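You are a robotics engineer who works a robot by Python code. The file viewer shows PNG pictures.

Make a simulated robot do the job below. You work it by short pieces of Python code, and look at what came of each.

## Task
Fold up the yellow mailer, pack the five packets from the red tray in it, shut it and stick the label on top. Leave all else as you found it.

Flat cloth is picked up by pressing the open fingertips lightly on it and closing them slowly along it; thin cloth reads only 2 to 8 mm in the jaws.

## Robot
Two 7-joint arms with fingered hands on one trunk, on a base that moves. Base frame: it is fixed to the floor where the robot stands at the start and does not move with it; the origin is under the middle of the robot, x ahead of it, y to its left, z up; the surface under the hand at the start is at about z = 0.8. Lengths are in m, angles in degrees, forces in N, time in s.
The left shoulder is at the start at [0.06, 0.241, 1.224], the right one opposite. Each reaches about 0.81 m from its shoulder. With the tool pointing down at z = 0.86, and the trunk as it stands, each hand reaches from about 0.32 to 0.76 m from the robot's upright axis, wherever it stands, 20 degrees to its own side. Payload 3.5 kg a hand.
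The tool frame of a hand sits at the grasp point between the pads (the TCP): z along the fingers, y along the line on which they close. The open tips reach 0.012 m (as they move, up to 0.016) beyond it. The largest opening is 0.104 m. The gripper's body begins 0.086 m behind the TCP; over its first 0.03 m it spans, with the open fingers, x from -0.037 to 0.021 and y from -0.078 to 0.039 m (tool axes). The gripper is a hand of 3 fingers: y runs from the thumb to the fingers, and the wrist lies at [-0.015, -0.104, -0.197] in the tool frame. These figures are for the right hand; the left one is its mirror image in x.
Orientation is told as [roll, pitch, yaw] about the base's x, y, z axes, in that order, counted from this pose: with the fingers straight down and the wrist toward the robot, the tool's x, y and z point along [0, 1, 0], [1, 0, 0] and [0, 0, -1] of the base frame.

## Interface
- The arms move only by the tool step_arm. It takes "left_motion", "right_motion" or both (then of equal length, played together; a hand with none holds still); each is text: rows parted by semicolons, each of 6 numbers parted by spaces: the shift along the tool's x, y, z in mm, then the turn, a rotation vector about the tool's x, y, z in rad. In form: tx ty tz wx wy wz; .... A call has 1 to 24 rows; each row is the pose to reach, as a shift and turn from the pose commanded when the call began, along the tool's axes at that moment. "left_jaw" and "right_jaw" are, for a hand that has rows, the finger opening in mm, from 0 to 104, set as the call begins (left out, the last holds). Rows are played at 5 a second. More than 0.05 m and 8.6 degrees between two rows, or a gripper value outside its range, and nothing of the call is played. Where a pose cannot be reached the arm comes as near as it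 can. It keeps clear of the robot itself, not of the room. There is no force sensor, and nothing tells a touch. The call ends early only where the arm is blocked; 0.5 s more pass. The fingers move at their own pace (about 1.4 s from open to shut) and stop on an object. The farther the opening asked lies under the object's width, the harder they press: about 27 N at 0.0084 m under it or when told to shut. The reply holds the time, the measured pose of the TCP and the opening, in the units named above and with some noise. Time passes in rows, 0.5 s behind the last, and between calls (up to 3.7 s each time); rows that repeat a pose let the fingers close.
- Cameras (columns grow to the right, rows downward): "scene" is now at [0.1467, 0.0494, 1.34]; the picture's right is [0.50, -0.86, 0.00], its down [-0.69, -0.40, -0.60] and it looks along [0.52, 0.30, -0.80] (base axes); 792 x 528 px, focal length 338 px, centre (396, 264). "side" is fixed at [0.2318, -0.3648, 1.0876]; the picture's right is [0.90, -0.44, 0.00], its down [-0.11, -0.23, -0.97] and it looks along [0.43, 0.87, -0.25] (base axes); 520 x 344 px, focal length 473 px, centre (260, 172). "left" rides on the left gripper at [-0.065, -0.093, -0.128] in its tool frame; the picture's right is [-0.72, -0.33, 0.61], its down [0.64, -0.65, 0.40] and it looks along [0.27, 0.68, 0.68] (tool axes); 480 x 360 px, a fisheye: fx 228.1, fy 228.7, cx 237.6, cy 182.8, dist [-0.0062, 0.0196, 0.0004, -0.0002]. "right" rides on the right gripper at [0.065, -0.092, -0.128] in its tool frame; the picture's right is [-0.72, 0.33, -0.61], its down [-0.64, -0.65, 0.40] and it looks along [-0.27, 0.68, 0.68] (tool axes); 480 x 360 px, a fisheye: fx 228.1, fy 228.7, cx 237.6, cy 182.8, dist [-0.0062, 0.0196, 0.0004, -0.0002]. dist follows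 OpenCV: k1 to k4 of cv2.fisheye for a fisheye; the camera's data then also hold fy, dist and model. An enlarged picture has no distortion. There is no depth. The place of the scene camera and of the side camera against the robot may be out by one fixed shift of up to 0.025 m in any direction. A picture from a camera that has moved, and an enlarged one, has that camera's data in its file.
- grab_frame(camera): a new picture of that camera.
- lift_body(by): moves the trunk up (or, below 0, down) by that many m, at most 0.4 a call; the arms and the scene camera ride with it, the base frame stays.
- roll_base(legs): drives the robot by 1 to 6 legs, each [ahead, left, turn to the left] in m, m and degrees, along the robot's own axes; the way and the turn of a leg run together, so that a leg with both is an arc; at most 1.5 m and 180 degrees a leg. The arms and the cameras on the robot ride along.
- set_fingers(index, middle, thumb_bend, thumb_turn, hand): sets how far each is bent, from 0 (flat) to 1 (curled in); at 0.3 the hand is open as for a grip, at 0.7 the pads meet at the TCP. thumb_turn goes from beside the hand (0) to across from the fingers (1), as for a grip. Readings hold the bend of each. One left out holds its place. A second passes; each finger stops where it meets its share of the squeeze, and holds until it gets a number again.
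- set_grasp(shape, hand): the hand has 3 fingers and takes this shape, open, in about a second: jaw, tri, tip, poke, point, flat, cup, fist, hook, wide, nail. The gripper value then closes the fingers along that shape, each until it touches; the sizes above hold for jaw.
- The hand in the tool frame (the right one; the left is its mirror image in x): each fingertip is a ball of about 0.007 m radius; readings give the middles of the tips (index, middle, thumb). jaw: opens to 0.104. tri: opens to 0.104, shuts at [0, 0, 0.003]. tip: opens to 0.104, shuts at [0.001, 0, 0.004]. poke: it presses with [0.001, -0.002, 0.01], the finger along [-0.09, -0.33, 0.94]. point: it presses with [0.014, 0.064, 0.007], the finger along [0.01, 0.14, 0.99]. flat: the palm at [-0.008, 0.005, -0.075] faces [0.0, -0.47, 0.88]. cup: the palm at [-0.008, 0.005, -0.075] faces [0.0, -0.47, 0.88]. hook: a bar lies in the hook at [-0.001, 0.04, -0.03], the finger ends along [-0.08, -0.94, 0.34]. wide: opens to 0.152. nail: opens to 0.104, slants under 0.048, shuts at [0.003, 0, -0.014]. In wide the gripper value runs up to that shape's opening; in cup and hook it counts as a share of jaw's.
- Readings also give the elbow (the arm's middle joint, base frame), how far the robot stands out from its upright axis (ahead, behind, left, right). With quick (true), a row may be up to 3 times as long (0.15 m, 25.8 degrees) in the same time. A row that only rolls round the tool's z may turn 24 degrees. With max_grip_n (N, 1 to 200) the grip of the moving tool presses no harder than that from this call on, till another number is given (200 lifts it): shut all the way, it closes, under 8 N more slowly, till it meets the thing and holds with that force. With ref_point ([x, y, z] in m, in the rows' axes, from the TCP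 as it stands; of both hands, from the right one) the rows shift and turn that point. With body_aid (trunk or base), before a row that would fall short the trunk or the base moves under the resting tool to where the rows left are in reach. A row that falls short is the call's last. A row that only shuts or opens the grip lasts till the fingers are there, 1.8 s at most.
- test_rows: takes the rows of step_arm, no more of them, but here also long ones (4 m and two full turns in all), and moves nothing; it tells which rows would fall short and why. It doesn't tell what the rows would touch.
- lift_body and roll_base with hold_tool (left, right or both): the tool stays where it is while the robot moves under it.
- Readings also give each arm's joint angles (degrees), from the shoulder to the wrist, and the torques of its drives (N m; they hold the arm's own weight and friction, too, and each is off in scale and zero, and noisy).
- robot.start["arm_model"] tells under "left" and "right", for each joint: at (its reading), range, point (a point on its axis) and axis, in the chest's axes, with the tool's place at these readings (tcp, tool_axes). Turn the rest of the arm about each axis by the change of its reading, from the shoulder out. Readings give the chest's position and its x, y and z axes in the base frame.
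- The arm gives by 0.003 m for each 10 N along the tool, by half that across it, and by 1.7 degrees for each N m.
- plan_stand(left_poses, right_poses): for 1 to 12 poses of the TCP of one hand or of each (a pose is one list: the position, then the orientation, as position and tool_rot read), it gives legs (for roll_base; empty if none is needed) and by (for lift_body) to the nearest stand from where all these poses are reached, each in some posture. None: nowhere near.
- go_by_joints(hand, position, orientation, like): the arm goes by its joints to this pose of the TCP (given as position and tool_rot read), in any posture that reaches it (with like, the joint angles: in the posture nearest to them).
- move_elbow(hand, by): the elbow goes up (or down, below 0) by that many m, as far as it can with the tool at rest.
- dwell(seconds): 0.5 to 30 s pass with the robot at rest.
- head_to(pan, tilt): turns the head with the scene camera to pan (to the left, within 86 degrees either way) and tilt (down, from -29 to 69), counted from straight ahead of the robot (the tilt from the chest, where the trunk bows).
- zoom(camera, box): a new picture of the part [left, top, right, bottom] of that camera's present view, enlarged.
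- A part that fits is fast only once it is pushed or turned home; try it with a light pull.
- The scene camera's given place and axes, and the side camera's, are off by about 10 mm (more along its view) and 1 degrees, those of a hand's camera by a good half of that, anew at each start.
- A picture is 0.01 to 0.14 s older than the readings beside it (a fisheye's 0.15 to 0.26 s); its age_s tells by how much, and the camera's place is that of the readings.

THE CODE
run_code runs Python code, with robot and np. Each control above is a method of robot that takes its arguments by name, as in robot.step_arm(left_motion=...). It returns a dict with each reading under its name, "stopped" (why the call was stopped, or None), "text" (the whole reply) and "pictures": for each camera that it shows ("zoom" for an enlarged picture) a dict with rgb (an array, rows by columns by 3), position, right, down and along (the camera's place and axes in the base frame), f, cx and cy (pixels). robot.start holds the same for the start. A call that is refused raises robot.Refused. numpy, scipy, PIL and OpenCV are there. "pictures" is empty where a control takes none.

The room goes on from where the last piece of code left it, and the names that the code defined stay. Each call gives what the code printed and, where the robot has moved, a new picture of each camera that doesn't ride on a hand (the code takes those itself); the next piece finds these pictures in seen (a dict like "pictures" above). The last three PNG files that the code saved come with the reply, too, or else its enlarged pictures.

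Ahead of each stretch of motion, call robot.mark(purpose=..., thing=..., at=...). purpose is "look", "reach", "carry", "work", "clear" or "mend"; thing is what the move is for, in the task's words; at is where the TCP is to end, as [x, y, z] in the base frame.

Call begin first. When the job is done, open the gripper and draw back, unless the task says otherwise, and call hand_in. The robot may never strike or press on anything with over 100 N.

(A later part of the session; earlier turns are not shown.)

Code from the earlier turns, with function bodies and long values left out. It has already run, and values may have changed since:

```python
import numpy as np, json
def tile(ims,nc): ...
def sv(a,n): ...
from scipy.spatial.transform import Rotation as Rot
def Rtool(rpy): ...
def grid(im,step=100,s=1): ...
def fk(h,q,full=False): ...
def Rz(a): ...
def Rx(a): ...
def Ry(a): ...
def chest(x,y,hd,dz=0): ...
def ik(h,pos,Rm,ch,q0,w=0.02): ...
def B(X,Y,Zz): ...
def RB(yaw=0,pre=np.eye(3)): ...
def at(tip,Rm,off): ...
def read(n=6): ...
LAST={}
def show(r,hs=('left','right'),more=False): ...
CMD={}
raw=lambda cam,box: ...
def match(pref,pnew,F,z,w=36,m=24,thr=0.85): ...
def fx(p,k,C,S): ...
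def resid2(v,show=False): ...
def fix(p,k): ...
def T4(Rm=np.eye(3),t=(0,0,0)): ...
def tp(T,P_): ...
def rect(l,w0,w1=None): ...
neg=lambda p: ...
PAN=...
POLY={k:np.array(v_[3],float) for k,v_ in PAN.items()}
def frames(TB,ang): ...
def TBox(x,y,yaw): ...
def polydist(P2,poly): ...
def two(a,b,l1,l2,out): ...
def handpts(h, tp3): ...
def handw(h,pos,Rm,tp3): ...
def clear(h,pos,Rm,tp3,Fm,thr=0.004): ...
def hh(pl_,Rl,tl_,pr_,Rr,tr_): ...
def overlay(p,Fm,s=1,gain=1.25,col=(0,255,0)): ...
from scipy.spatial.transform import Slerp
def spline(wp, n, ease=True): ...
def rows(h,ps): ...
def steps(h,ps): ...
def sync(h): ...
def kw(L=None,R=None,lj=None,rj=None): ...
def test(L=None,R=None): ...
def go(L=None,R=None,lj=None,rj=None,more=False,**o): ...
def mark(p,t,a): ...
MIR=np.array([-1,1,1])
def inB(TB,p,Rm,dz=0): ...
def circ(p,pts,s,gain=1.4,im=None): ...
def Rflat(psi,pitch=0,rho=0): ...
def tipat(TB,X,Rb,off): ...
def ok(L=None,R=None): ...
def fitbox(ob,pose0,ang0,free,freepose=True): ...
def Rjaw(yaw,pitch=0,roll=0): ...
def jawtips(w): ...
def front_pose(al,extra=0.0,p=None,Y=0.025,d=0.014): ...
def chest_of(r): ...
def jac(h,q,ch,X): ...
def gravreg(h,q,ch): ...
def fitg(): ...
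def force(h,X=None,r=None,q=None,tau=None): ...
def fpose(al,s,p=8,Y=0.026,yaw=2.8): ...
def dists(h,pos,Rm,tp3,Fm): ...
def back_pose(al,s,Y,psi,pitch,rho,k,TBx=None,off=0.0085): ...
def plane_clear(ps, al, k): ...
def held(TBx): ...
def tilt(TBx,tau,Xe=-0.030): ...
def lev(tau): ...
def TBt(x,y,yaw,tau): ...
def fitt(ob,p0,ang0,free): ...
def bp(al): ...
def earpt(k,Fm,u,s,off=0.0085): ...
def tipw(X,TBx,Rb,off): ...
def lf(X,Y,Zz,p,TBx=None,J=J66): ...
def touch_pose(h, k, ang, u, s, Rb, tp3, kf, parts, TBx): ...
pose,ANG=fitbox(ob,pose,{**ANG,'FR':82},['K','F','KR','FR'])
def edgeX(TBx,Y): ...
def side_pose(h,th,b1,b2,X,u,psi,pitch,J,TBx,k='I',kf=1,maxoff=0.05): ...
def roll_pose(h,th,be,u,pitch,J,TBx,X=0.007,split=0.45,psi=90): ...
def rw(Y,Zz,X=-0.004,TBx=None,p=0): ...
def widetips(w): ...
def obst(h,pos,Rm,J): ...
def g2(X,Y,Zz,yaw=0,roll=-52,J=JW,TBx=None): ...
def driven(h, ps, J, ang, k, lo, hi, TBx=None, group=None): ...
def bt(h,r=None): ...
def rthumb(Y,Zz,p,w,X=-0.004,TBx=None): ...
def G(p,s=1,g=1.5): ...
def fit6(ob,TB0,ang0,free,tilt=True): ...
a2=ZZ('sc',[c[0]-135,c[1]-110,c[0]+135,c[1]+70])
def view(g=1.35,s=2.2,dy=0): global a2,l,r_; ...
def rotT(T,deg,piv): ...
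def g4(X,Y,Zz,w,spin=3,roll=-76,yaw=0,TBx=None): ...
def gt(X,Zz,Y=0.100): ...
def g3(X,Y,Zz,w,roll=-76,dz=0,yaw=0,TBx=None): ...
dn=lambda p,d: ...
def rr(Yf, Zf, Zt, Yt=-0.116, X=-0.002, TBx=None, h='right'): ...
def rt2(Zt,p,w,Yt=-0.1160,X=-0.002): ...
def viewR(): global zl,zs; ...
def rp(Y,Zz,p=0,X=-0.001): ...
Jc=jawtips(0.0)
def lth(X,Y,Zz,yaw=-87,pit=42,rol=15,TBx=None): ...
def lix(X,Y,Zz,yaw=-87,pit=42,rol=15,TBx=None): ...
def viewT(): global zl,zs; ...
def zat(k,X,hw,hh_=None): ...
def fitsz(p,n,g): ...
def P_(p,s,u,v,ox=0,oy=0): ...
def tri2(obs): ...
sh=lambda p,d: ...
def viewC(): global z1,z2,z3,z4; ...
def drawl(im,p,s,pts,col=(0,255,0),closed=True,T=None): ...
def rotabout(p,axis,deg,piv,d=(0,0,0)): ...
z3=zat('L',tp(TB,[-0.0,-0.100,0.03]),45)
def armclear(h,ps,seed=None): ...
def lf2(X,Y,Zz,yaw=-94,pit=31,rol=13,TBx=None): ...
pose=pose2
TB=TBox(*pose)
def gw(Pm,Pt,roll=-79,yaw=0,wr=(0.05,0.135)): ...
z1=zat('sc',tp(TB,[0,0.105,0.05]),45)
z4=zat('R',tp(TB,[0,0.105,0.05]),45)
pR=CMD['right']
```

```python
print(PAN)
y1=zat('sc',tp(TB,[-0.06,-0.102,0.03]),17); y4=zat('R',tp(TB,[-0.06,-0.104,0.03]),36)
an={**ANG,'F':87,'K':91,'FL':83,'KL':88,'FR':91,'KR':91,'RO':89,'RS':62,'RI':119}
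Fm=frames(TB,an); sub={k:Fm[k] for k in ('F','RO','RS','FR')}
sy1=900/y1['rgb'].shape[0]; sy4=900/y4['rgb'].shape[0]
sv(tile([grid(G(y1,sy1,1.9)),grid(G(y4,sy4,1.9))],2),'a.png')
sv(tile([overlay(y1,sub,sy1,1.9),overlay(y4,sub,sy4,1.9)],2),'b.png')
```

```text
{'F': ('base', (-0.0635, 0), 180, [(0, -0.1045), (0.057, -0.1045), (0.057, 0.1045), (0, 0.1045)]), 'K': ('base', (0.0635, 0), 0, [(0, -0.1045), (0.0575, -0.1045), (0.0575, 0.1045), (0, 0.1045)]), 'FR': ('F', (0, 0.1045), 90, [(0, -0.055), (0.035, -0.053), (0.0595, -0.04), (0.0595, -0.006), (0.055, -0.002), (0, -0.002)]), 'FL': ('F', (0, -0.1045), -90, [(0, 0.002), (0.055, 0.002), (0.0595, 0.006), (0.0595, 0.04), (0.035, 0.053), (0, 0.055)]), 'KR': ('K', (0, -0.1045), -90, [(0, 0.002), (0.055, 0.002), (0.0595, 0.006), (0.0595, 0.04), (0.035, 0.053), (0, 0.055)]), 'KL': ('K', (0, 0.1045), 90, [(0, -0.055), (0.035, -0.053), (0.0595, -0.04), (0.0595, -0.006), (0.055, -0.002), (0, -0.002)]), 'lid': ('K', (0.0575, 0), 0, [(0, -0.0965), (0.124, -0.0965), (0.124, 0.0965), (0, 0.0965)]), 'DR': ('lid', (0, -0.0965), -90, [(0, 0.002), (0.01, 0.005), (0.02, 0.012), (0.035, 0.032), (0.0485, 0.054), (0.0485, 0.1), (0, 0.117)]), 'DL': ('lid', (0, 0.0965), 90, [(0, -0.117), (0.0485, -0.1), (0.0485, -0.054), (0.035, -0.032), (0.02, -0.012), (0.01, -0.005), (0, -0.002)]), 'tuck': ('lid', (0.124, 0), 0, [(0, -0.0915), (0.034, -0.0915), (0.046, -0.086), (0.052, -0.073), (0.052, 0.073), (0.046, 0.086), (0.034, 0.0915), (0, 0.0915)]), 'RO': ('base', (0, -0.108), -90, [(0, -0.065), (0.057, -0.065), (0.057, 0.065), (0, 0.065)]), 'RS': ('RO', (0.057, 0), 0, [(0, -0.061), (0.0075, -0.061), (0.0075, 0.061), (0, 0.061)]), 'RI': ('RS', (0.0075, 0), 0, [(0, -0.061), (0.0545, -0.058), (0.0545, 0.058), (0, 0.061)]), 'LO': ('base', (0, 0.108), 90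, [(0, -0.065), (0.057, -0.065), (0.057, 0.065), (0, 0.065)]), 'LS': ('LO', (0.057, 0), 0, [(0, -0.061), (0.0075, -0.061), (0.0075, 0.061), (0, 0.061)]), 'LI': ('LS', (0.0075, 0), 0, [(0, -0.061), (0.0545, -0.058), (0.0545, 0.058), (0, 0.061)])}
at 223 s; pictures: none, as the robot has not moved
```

View /workdir/runs/start0/a.png

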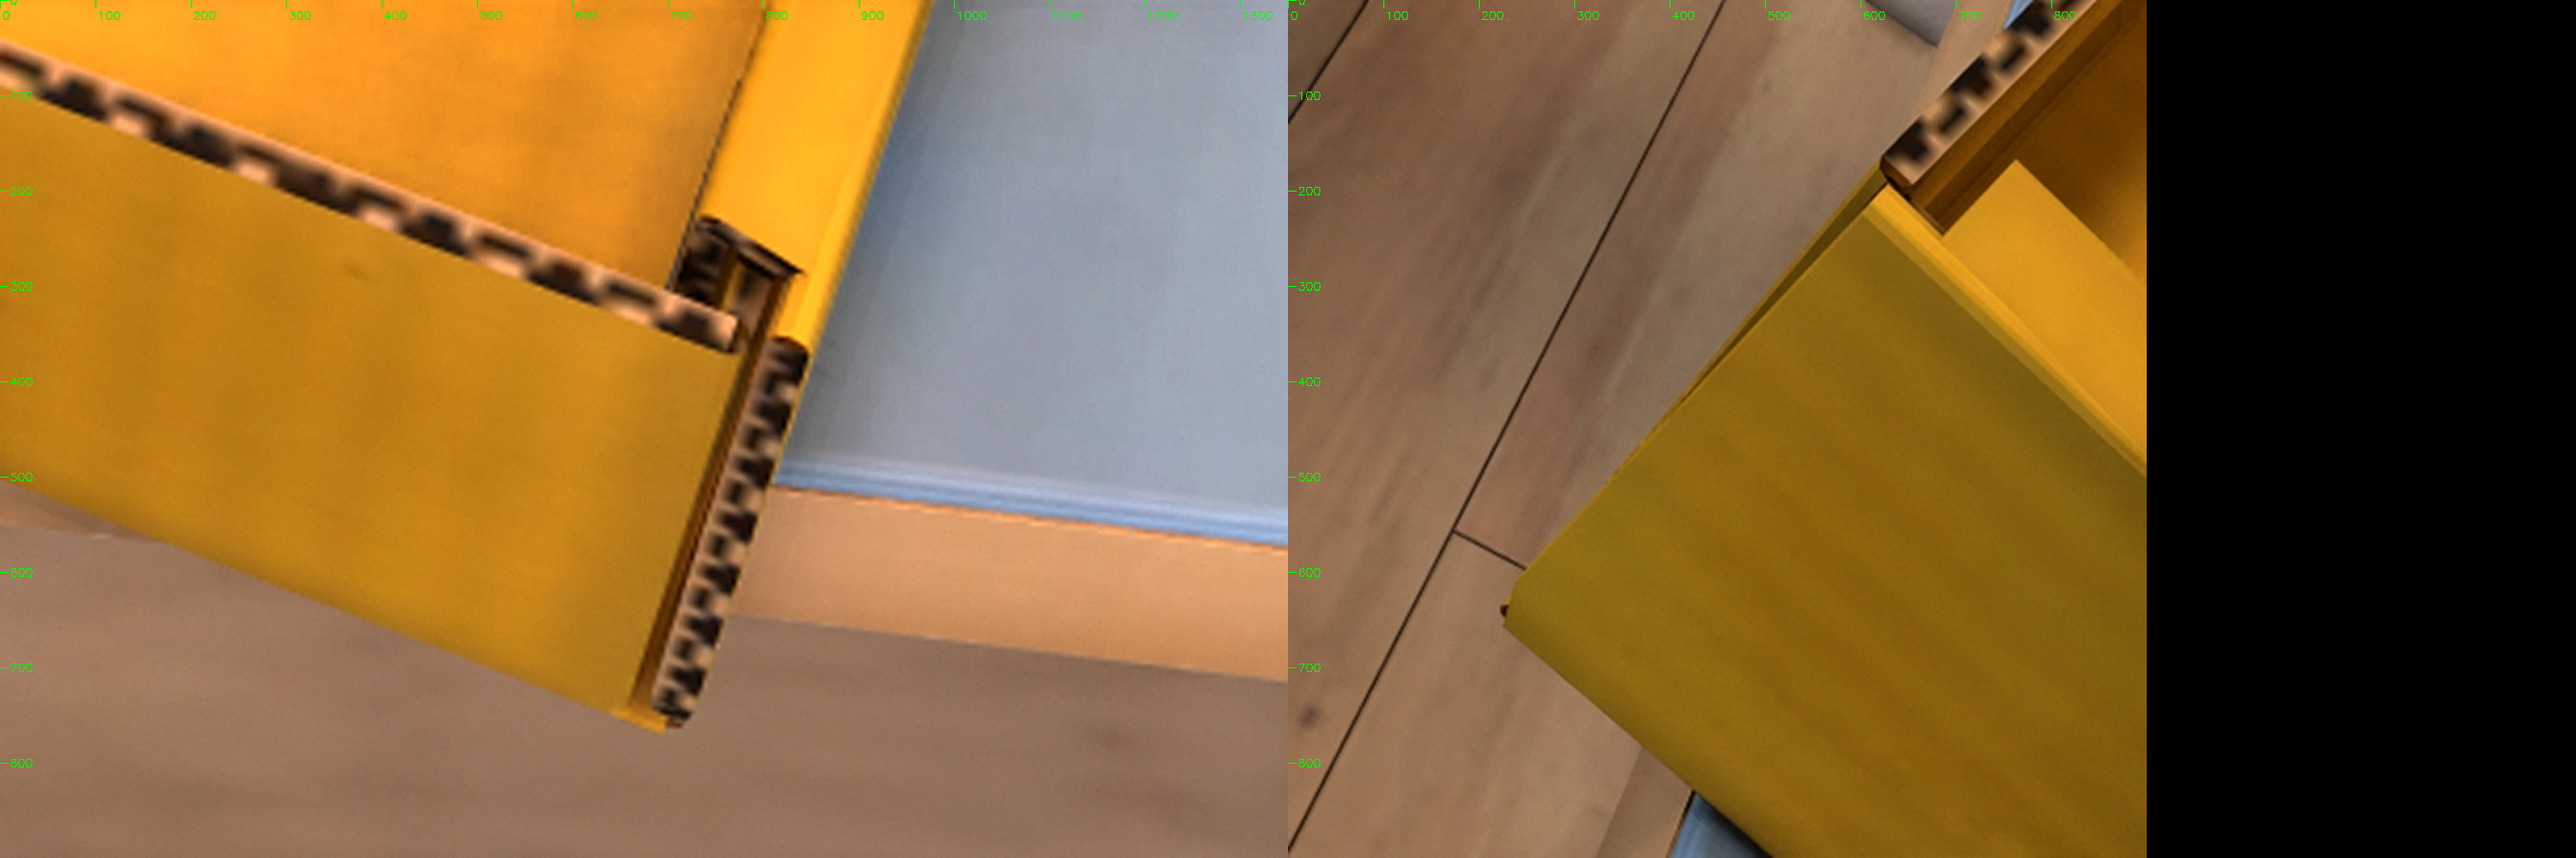

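View /workdir/runs/start0/b.png

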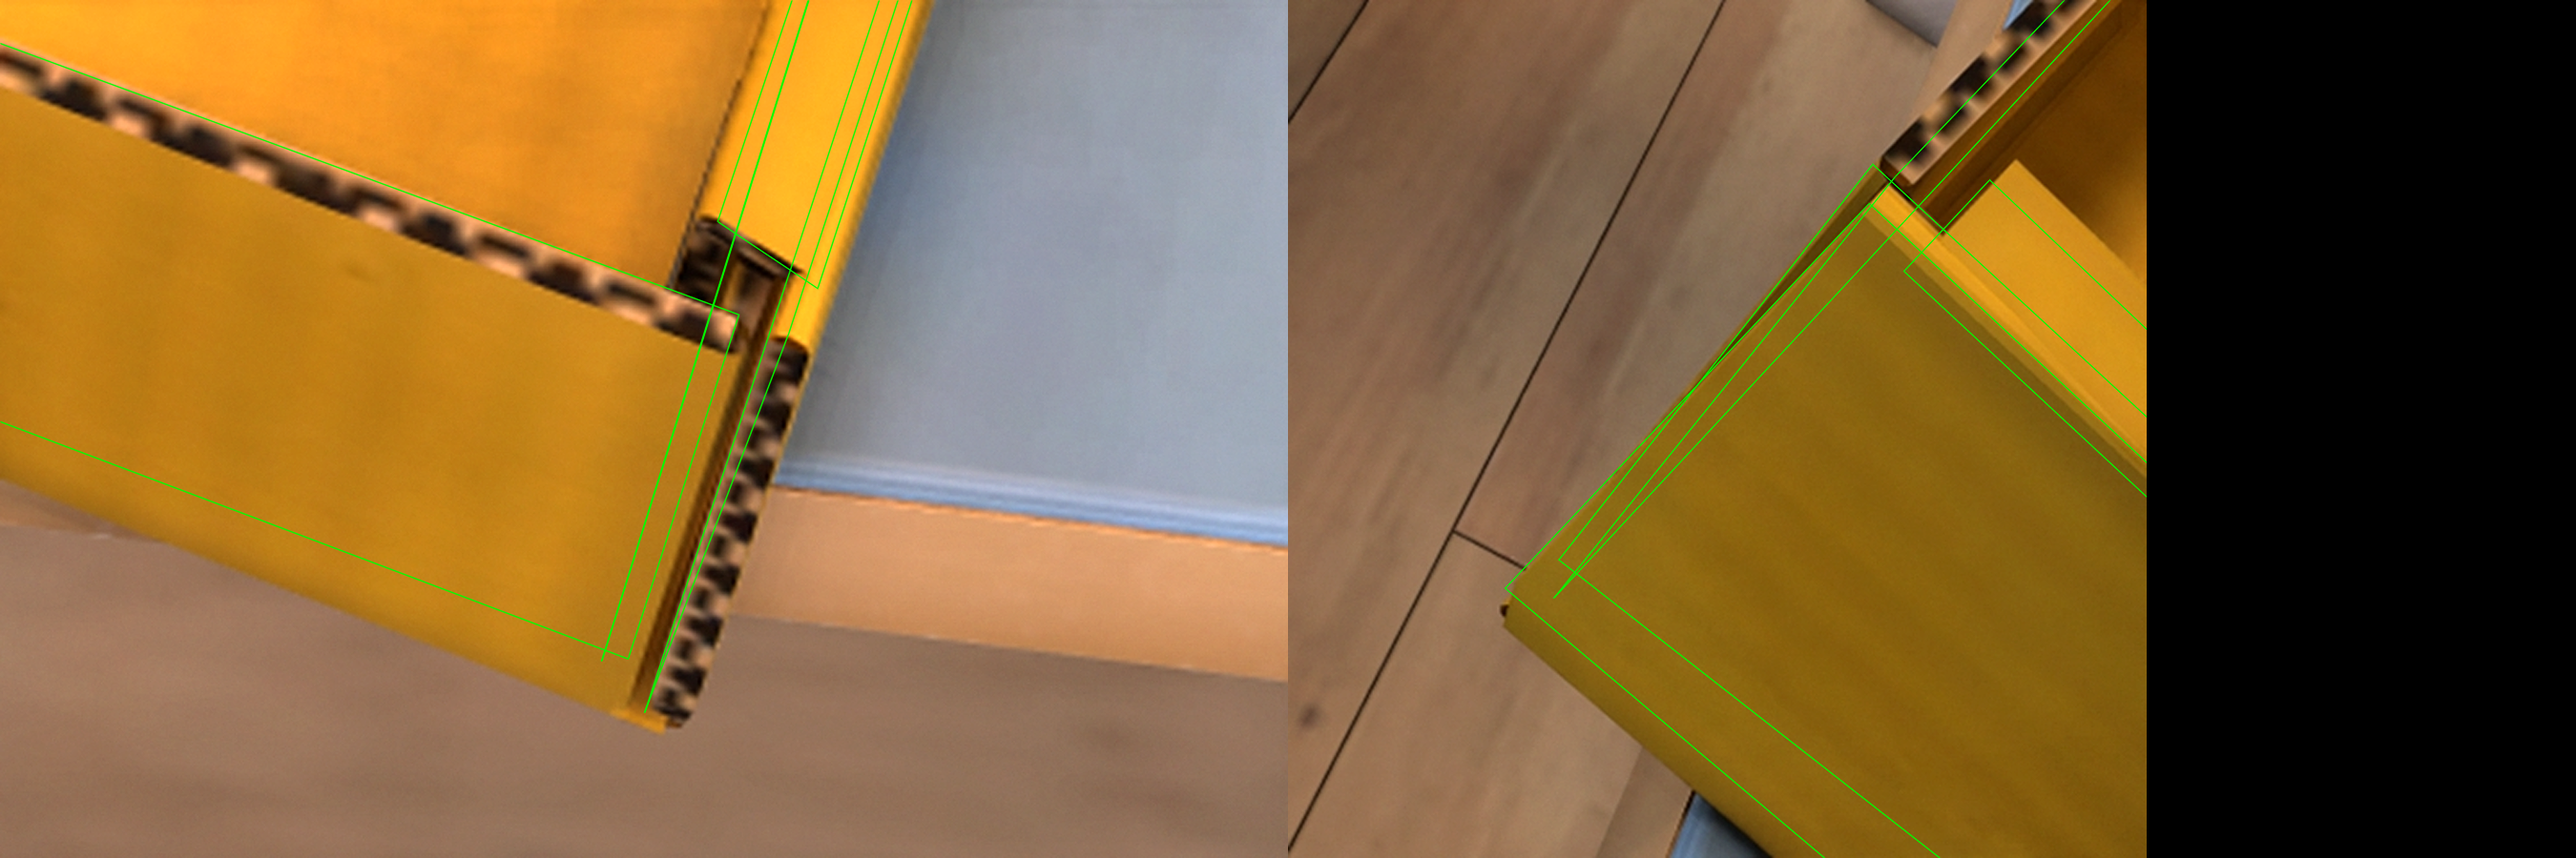

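```python
an={**ANG,'F':87,'K':90,'FL':80,'KL':80,'FR':91,'KR':91,'RO':89,'RS':62,'RI':119}; Fm=frames(TB,an)
iT=np.linalg.inv(TB)
print('L cmd box',np.round(tp(iT,CMD['left'][0]),4),'R cmd box',np.round(tp(iT,CMD['right'][0]),4), bt('right'), bt('left'))
Rm_=(np.array(LAST['right_position']),Rtool(LAST['right_tool_rot'])); JR=np.array(LAST['right_fingertips'])
for X in (-0.047,-0.043,-0.040):
  for yaw,rol in ((-96,15),(-90,15),(-85,15),(-80,15),(-96,22),(-85,22)):
    p=lix(X,-0.099,0.067,yaw,42,rol); print(X,yaw,rol,hh(*p,Jc*MIR,*Rm_,JR),hh(*p,Jc*MIR,*dn(Rm_,0.012),JR),clear('left',*p,Jc*MIR,Fm,0.004))
```

```text
L cmd box [-0.0044  0.091   0.0484] R cmd box [ 0.0008 -0.1048  0.0295] [[  -7.7  -97.3   25.5]
 [  11.7  -97.3   25.6]
 [   0.2 -115.8   26.3]] [[ 36.8  89.8  70.2]
 [ 37.2  94.4  57.2]
 [-36.6  79.7  60.5]]
-0.047 -96 15 (13, np.str_('index'), np.str_('index1')) (13, np.str_('thumb'), np.str_('index1')) ['FR/middle:2', 'RO/middle:3', 'RS/index:-0', 'RS/middle:-4', 'RI/index:-0', 'RI/middle:-4']
-0.047 -90 15 (13, np.str_('index'), np.str_('index1')) (12, np.str_('index'), np.str_('index1')) ['FR/middle:1', 'RO/middle:3', 'RS/index:1', 'RS/middle:-5', 'RI/index:1', 'RI/middle:-5']
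-0.047 -85 15 (12, np.str_('index'), np.str_('index1')) (12, np.str_('index'), np.str_('index1')) ['FR/middle:1', 'RO/middle:2', 'RS/index:1', 'RS/middle:-5', 'RI/index:1', 'RI/middle:-5']
-0.047 -80 15 (12, np.str_('index'), np.str_('index1')) (12, np.str_('index'), np.str_('index1')) ['FR/middle:1', 'RO/middle:2', 'RS/index:2', 'RS/middle:-5', 'RI/index:2', 'RI/middle:-5']
-0.047 -96 22 (13, np.str_('index'), np.str_('index1')) (13, np.str_('index'), np.str_('index1')) ['FR/middle:1', 'RO/middle:2', 'RS/index:1', 'RS/middle:-5', 'RI/index:1', 'RI/middle:-5']
-0.047 -85 22 (12, np.str_('index'), np.str_('index1')) (12, np.str_('index'), np.str_('index1')) ['F/thumb:3', 'FR/middle:1', 'RO/middle:2', 'RS/index:3', 'RS/middle:-5', 'RI/index:3', 'RI/middle:-5']
-0.043 -96 15 (10, np.str_('thumb'), np.str_('index1')) (9, np.str_('thumb'), np.str_('index1')) ['FR/middle:2', 'RO/middle:3', 'RS/index:-0', 'RS/middle:-4', 'RI/index:-0', 'RI/middle:-4']
-0.043 -90 15 (10, np.str_('index'), np.str_('index1')) (9, np.str_('index'), np.str_('index1')) ['FR/middle:1', 'RO/middle:3', 'RS/index:1', 'RS/middle:-5', 'RI/index:1', 'RI/middle:-5']
-0.043 -85 15 (9, np.str_('index'), np.str_('index1')) (9, np.str_('index'), np.str_('index1')) ['FR/middle:1', 'RO/middle:2', 'RS/index:1', 'RS/middle:-5', 'RI/index:1', 'RI/middle:-5']
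-0.043 -80 15 (9, np.str_('index'), np.str_('index1')) (8, np.str_('index'), np.str_('index1')) ['FR/middle:1', 'RO/middle:2', 'RS/index:2', 'RS/middle:-5', 'RI/index:2', 'RI/middle:-5']
-0.043 -96 22 (10, np.str_('index'), np.str_('index1')) (9, np.str_('thumb'), np.str_('index1')) ['FR/middle:1', 'RO/middle:2', 'RS/index:1', 'RS/middle:-5', 'RI/index:1', 'RI/middle:-5']
-0.043 -85 22 (9, np.str_('index'), np.str_('index1')) (9, np.str_('index'), np.str_('index1')) ['FR/middle:1', 'RO/middle:2', 'RS/index:3', 'RS/middle:-5', 'RI/index:3', 'RI/middle:-5']
-0.04 -96 15 (7, np.str_('thumb'), np.str_('index1')) (6, np.str_('thumb'), np.str_('index1')) ['FR/middle:2', 'RO/middle:3', 'RS/index:-0', 'RS/middle:-4', 'RI/index:-0', 'RI/middle:-4']
-0.04 -90 15 (7, np.str_('index'), np.str_('index1')) (7, np.str_('thumb'), np.str_('index1')) ['FR/middle:1', 'RO/middle:3', 'RS/index:1', 'RS/middle:-5', 'RI/index:1', 'RI/middle:-5']
-0.04 -85 15 (7, np.str_('index'), np.str_('index1')) (7, np.str_('index'), np.str_('index1')) ['FR/middle:1', 'RO/middle:2', 'RS/index:1', 'RS/middle:-5', 'RI/index:1', 'RI/middle:-5']
-0.04 -80 15 (6, np.str_('index'), np.str_('index1')) (6, np.str_('index'), np.str_('index1')) ['FR/middle:1', 'RO/middle:2', 'RS/index:2', 'RS/middle:-5', 'RI/index:2', 'RI/middle:-5']
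-0.04 -96 22 (7, np.str_('thumb'), np.str_('index1')) (6, np.str_('thumb'), np.str_('index1')) ['FR/middle:1', 'RO/middle:2', 'RS/index:1', 'RS/middle:-5', 'RI/index:1', 'RI/middle:-5']
-0.04 -85 22 (7, np.str_('index'), np.str_('index1')) (6, np.str_('index'), np.str_('index1')) ['FR/middle:1', 'RO/middle:2', 'RS/index:3', 'RS/middle:-5', 'RI/index:3', 'RI/middle:-5']
at 223 s; pictures: none, as the robot has not moved
```

```python
for X in (-0.047,-0.043,-0.040):
  for yaw,rol in ((-96,15),(-90,15),(-85,15),(-96,22)):
    p=lix(X,-0.099,0.067,yaw,42,rol); print(X,yaw,rol,hh(*p,Jc,*Rm_,JR),hh(*p,Jc,*dn(Rm_,0.012),JR)[0],clear('left',*p,Jc,Fm,0.004))
pL=CMD['left']
hov=lix(-0.046,-0.099,0.083,-94,42,15)
def mixR(a,b,t): return Slerp([0,1],Rot.from_matrix([a,b]))(t).as_matrix()
w1=sh(pL,(0,0,0.036)); 
w2=(tp(TB,[-0.022,0.078,0.108]),mixR(pL[1],hov[1],0.10))
w3=(tp(TB,[-0.055,0.0,0.118]),mixR(pL[1],hov[1],0.6))
w4=(tp(TB,[-0.052,-0.07,0.10]),mixR(pL[1],hov[1],0.93))
A_=spline([pL,w1,w2],5); B_=spline([w2,w3,w4,hov],16)
for i,p in enumerate(A_+B_):
    J=widetips(0.066) if i<6 else widetips(max(0.0,0.066-0.014*(i-5)))
    print(i,np.round(tp(iT,p[0])*1000),clear('left',*p,J,Fm,0.008),hh(*p,J,*Rm_,JR)[0],min(obst('left',*p,J).values()))
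print(steps('left',A_), ok(A_+B_))
```

```text
-0.047 -96 15 (7, np.str_('middle1'), np.str_('palm')) 6 ['FR/index:3', 'RS/index:-3', 'RS/middle:0', 'RI/index:-3', 'RI/middle:0']
-0.047 -90 15 (8, np.str_('middle'), np.str_('index1')) 7 ['FR/index:3', 'RS/index:-3', 'RS/middle:1', 'RI/index:-3', 'RI/middle:1']
-0.047 -85 15 (8, np.str_('middle'), np.str_('index1')) 7 ['FR/index:3', 'RS/index:-3', 'RS/middle:2', 'RI/index:-3', 'RI/middle:2']
-0.047 -96 22 (9, np.str_('middle'), np.str_('index1')) 9 ['FR/index:3', 'RS/index:-3', 'RS/middle:2', 'RI/index:-3', 'RI/middle:2']
-0.043 -96 15 (4, np.str_('middle1'), np.str_('palm')) 2 ['FR/index:3', 'RS/index:-3', 'RS/middle:0', 'RI/index:-3', 'RI/middle:0']
-0.043 -90 15 (4, np.str_('middle1'), np.str_('palm')) 3 ['FR/index:3', 'RS/index:-3', 'RS/middle:1', 'RI/index:-3', 'RI/middle:1']
-0.043 -85 15 (5, np.str_('middle'), np.str_('index1')) 3 ['FR/index:3', 'RS/index:-3', 'RS/middle:2', 'RI/index:-3', 'RI/middle:2']
-0.043 -96 22 (6, np.str_('middle'), np.str_('index1')) 6 ['FR/index:3', 'RS/index:-3', 'RS/middle:2', 'RI/index:-3', 'RI/middle:2']
-0.04 -96 15 (1, np.str_('middle1'), np.str_('palm')) -1 ['FR/index:3', 'RS/index:-3', 'RS/middle:0', 'RI/index:-3', 'RI/middle:0']
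-0.04 -90 15 (2, np.str_('middle1'), np.str_('palm')) 0 ['FR/index:3', 'RS/index:-3', 'RS/middle:1', 'RI/index:-3', 'RI/middle:1']
-0.04 -85 15 (2, np.str_('middle1'), np.str_('palm')) 1 ['FR/index:3', 'RS/index:-3', 'RS/middle:2', 'RI/index:-3', 'RI/middle:2']
-0.04 -96 22 (4, np.str_('middle'), np.str_('index1')) 3 ['FR/index:3', 'RS/index:-3', 'RS/middle:2', 'RI/index:-3', 'RI/middle:2']
0 [-4. 91. 60.] ['F/thumb:6', 'FL/thumb:-2', 'KL/middle:-8'] 145 30
1 [-4. 91. 78.] [] 145 41
2 [-7. 89. 95.] [] 144 46
3 [-16.  82. 104.] [] 135 52
4 [-22.  78. 108.] [] 130 57
5 [-25.  74. 110.] [] 126 58
6 [-29.  70. 111.] [] 121 59
7 [-33.  65. 113.] [] 116 61
8 [-37.  57. 115.] [] 111 64
9 [-42.  48. 116.] [] 103 69
10 [-47.  36. 117.] [] 94 74
11 [-51.  23. 118.] [] 83 81
12 [-54.   9. 118.] [] 70 86
13 [-55.  -6. 118.] [] 55 94
14 [-56. -21. 116.] [] 41 103
15 [-55. -36. 112.] [] 28 112
16 [-54. -49. 108.] [] 17 122
17 [-53. -62. 103.] [] 10 131
18 [-51. -72.  99.] [] 7 139
19 [-46. -82.  91.] [] 6 144
20 [-41. -91.  82.] [] 5 148
(18, np.float64(4.2)) True
at 223 s; pictures: scene, side
```

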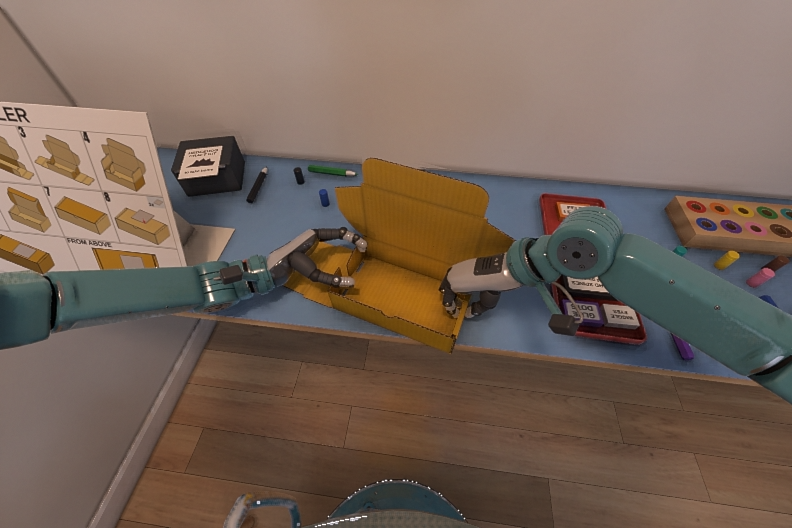

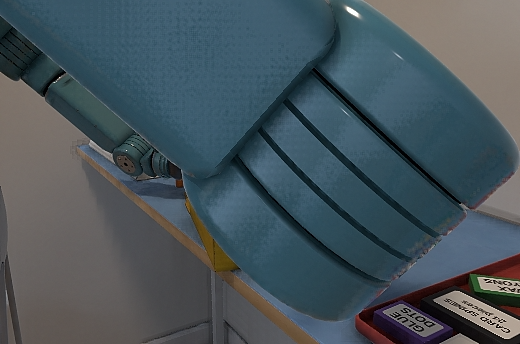

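```python
hov=lix(-0.048,-0.099,0.082,-94,42,17)
w3=(tp(TB,[-0.058,0.0,0.118]),mixR(pL[1],hov[1],0.6))
w4=(tp(TB,[-0.056,-0.07,0.098]),mixR(pL[1],hov[1],0.95))
A_=spline([pL,w1,w2],5); B_=spline([w2,w3,w4,hov],17)
print([hh(*p,Jc,*Rm_,JR)[0] for p in B_[-6:]])
assert ok(A_+B_)
mark('clear','yellow mailer',w2[0]); r=go(A_)
mark('reach','yellow mailer',hov[0]); r=go(B_,lj=0,more=True)
print(bt('left'),bt('right'),force('left'),force('right'))
cp=tp(TB,[-0.061,-0.104,0.058]); viewC()
```

```text
[28, 19, 14, 12, 9, 8]
t 224.3 stopped: None
left: p[0.469, 0.3066, 0.9108] r[-73.4, -14.3, -5.4] w0.0678 b[0.44, 0.44, 0.44, 0.99] q[62.2, 48.2, -99.5, 84.8, 30.9, 36.6, 97.0] dev mm [-0.5 -1.5  2.3] deg [-0.1 -0.1 -0.3]
right: p[0.4635, 0.1218, 0.8289] r[0.1, 0.1, 83.9] w0.0071 b[0.69, 0.7, 0.67, 1.0] q[41.3, 37.0, -55.7, 104.1, 63.0, -60.0, -24.0] dev mm [-0.7 -2.1 -1.1] deg [-0.1  0.1  0.3]
t 228.2 stopped: None
left: p[0.4228, 0.1418, 0.8832] r[17.0, -42.1, -103.3] w0.0 b[0.71, 0.72, 0.73, 1.0] q[67.1, 27.6, -99.9, 83.9, -8.1, 37.6, 48.8] dev mm [-0.6 -2.7  1.6] deg [-0.1  0.  -0.6]
   tips(tool) [[-0.0064, 0.0029, 0.0045], [0.0081, 0.0003, 0.0023], [-0.0006, -0.0031, 0.0019]] tau [11.39, 0.33, 5.59, 2.89, 0.57, 0.33, 0.07] elbow [0.2578, 0.5354, 1.0831]
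right: p[0.4648, 0.1212, 0.8286] r[0.0, 0.0, 83.8] w0.0068 b[0.68, 0.7, 0.67, 1.0] q[41.2, 37.0, -55.7, 104.0, 63.0, -60.0, -24.0] dev mm [ 0.6 -2.7 -1.4] deg [0.  0.  0.2]
   tips(tool) [[0.0057, 0.0117, 0.0043], [-0.0123, 0.0077, 0.0011], [0.0004, -0.0082, 0.0019]] tau [11.5, 2.7, 4.56, 3.88, 0.33, 0.53, 0.1] elbow [0.3224, -0.2205, 1.0232]
[[-48.2 -99.4  80.1]
 [-34.5 -94.3  83. ]
 [-42.8 -92.5  79.1]] [[  -4.5  -96.    23.8]
 [  13.7  -99.2   27. ]
 [   1.7 -115.7   26.2]] [-0.   0.3 -0.6] [ 0.1 -0.2  0.1]
at 228 s; pictures: scene, side, a.png, b.png
```

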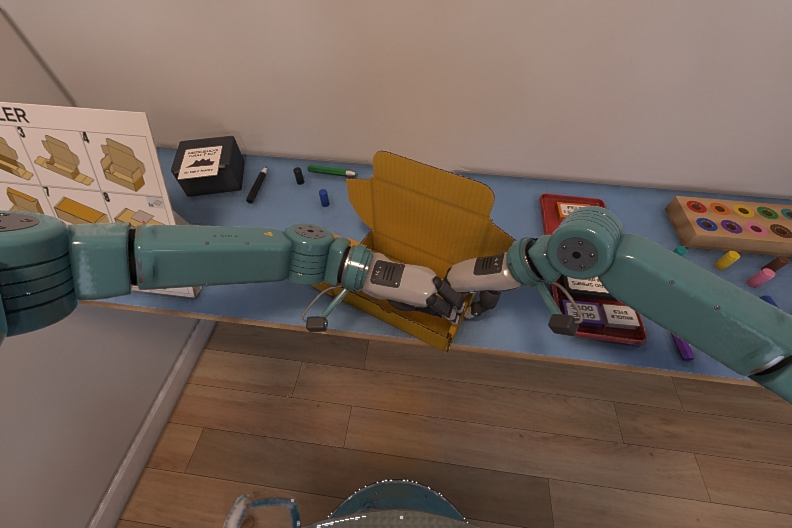

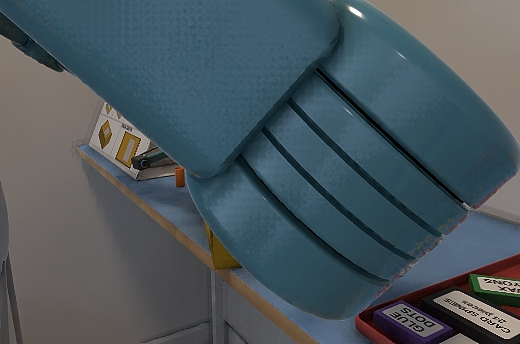

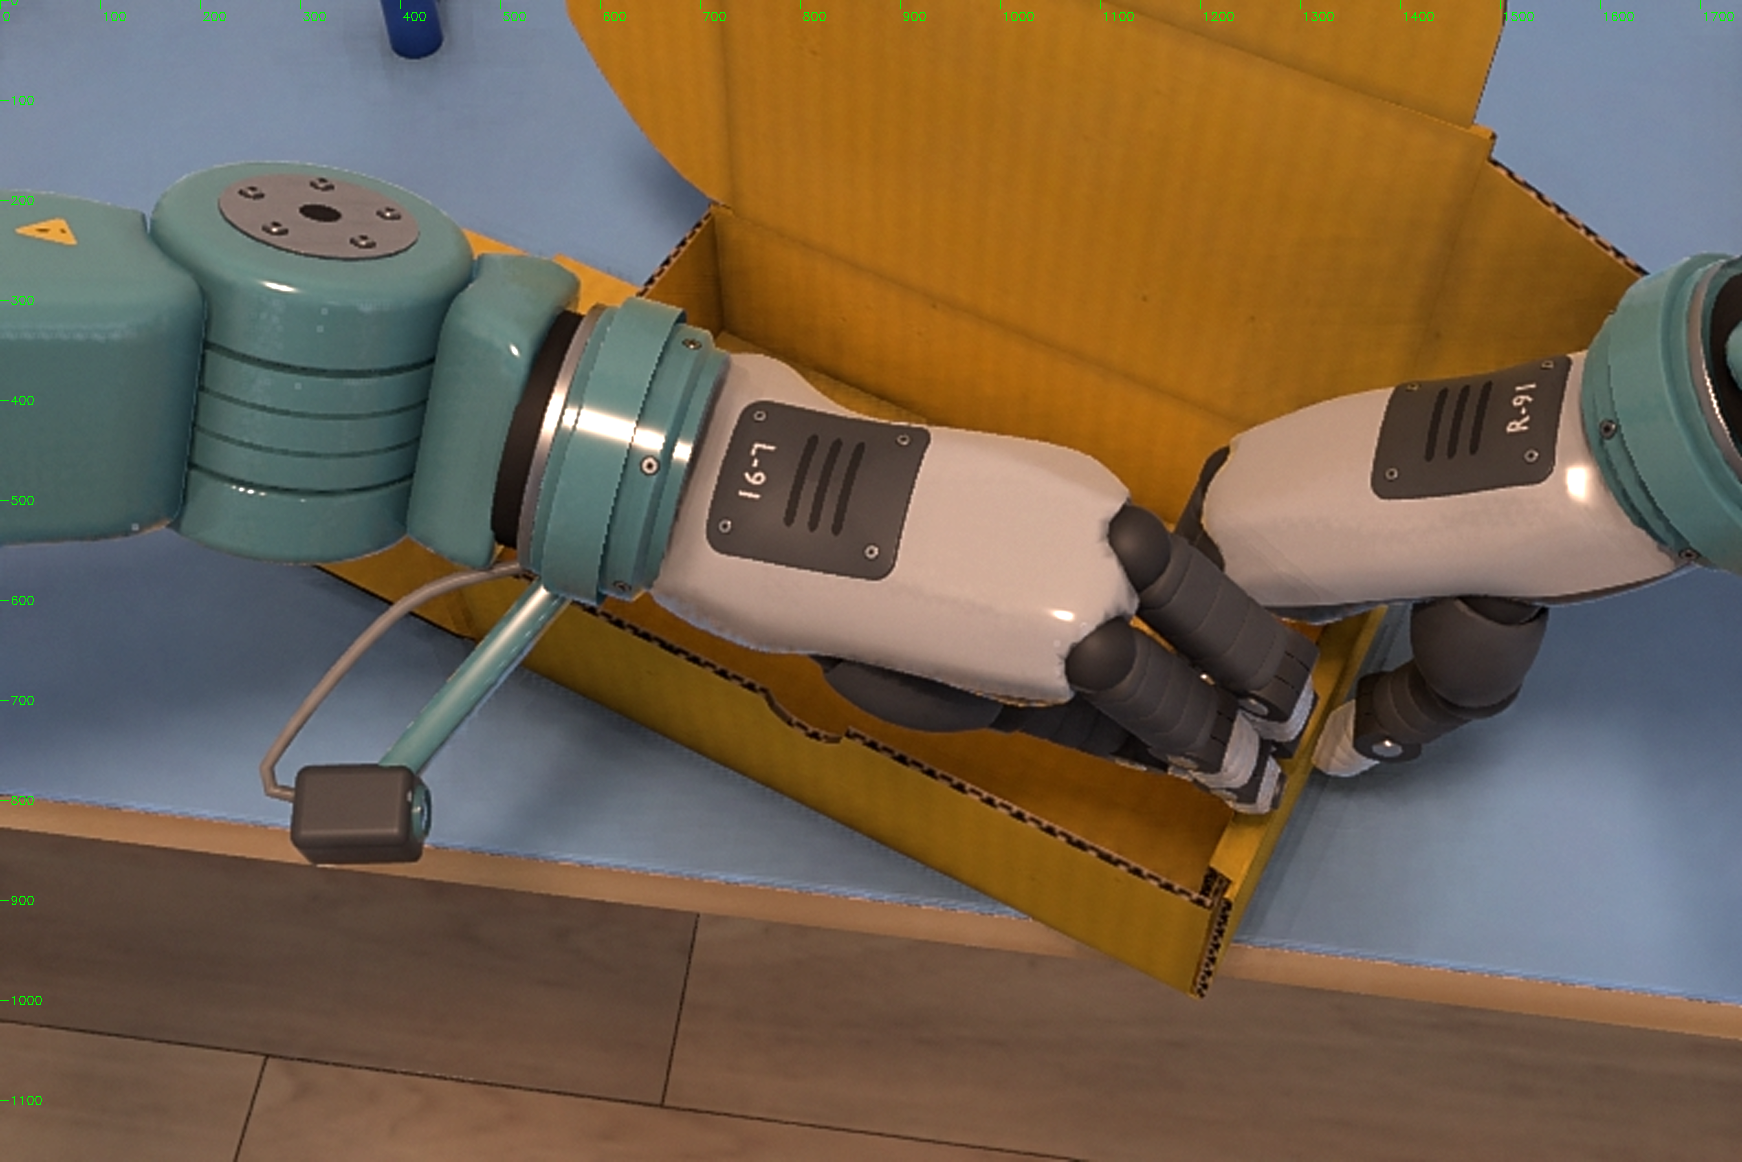

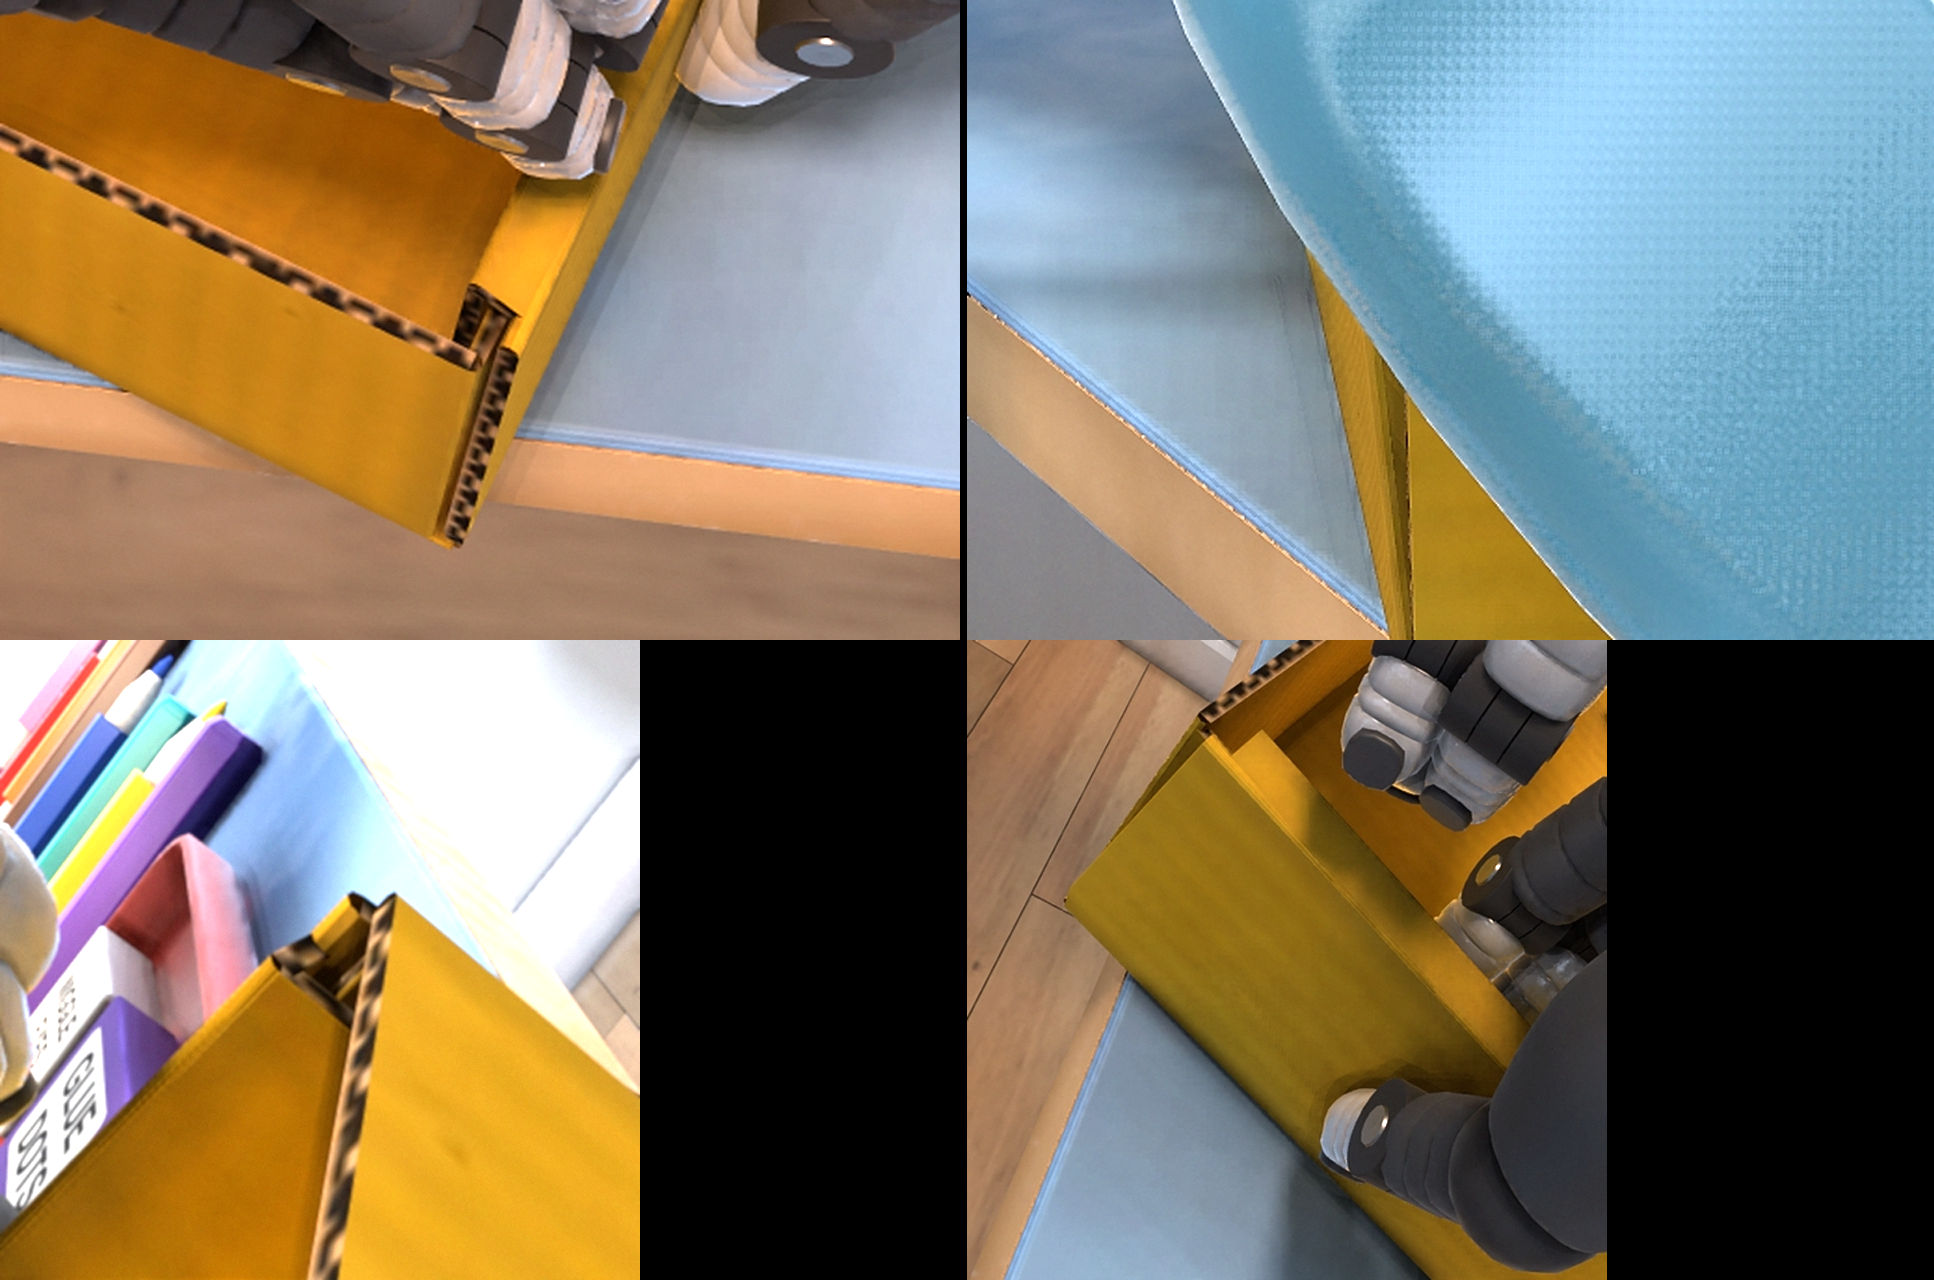

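```python
s1=640/z1['rgb'].shape[0]; s3=640/z3['rgb'].shape[0]; s4=640/z4['rgb'].shape[0]
ob=[(a2,2.2,1212,900,'F',(0.057,0.1045,0)),(z1,s1,476,360,'F',(0.057,0.1045,0)),(z1,s1,455,545,'RO',(0,-0.065,0)),(z1,s1,507,349,'RO',(0.057,-0.065,0)),
    (a2,2.2,715,205,'K',(0.0575,0.1045,0)),(a2,2.2,722,330,'K',(0.002,0.103,0.0015)),(a2,2.2,1493,133,'lid',(0.124,-0.0965,0)),(a2,2.2,765,692,'F',(0.057,-0.0125,0)),(a2,2.2,848,735,'F',(0.057,0.0125,0))]
pose_,an2=fitbox(ob,pose,an,['F','K','RO','lid'])
pose=pose_; TB=TBox(*pose); iT=np.linalg.inv(TB)
for nm,o in (('ridge',[P_(z1,s1,472,285),P_(z3,s3,273,958,0,640),P_(z4,s4,1268,729,967,640)]),('ROtop',[P_(z1,s1,507,348),P_(z3,s3,355,895,0,640),P_(z4,s4,1208,737,967,640)]),('Ftop',[P_(z1,s1,476,360),P_(z3,s3,388,897,0,640),P_(z4,s4,1205,718,967,640)])):
    X,res=tri2(o); print(nm,np.round(tp(iT,X)*1000,1),res)
print(bt('left'),bt('right'),edgeX(TB,-0.104))
y3=zat('L',tp(TB,[-0.052,-0.10,0.066]),45); y4=zat('R',tp(TB,[-0.05,-0.10,0.068]),45)
sv(tile([grid(fitsz(y3,900,2.0)),grid(fitsz(y4,900,1.8))],2),'b.png')
```

```text
pose [  0.4893   0.2257 -14.5416] {'F': 85.5, 'FR': 91.0, 'FL': 80.0, 'K': 90.1, 'lid': -0.5, 'DR': 2.5, 'KR': 91.0, 'KL': 80.0, 'RO': 90.7, 'RS': 62.0, 'RI': 119.0, 'DL': 1.0, 'LO': 0.0} res [1.  0.2 0.3 0.2 0.9 1.  0.5 0.6 1.4]
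ridge [ -61.8 -101.    62.4] [ 0.   0.1 -1.1  0.7 -1.2 -0.3]
ROtop [ -66.1 -107.7   59.2] [ 0.1  0.7 -0.9  0.7 -0.3 -0.3]
Ftop [ -68.9 -104.9   58.4] [-0.1  0.7 -1.1  0.7 -0.5 -0.2]
[[ -48.  -104.3   80.1]
 [ -34.9  -97.8   83. ]
 [ -43.3  -96.9   79.1]] [[  -4.8  -96.5   23.8]
 [  13.6  -97.9   27. ]
 [   3.3 -115.4   26.2]] -0.04925446138271425
at 228 s; pictures: b.png
```

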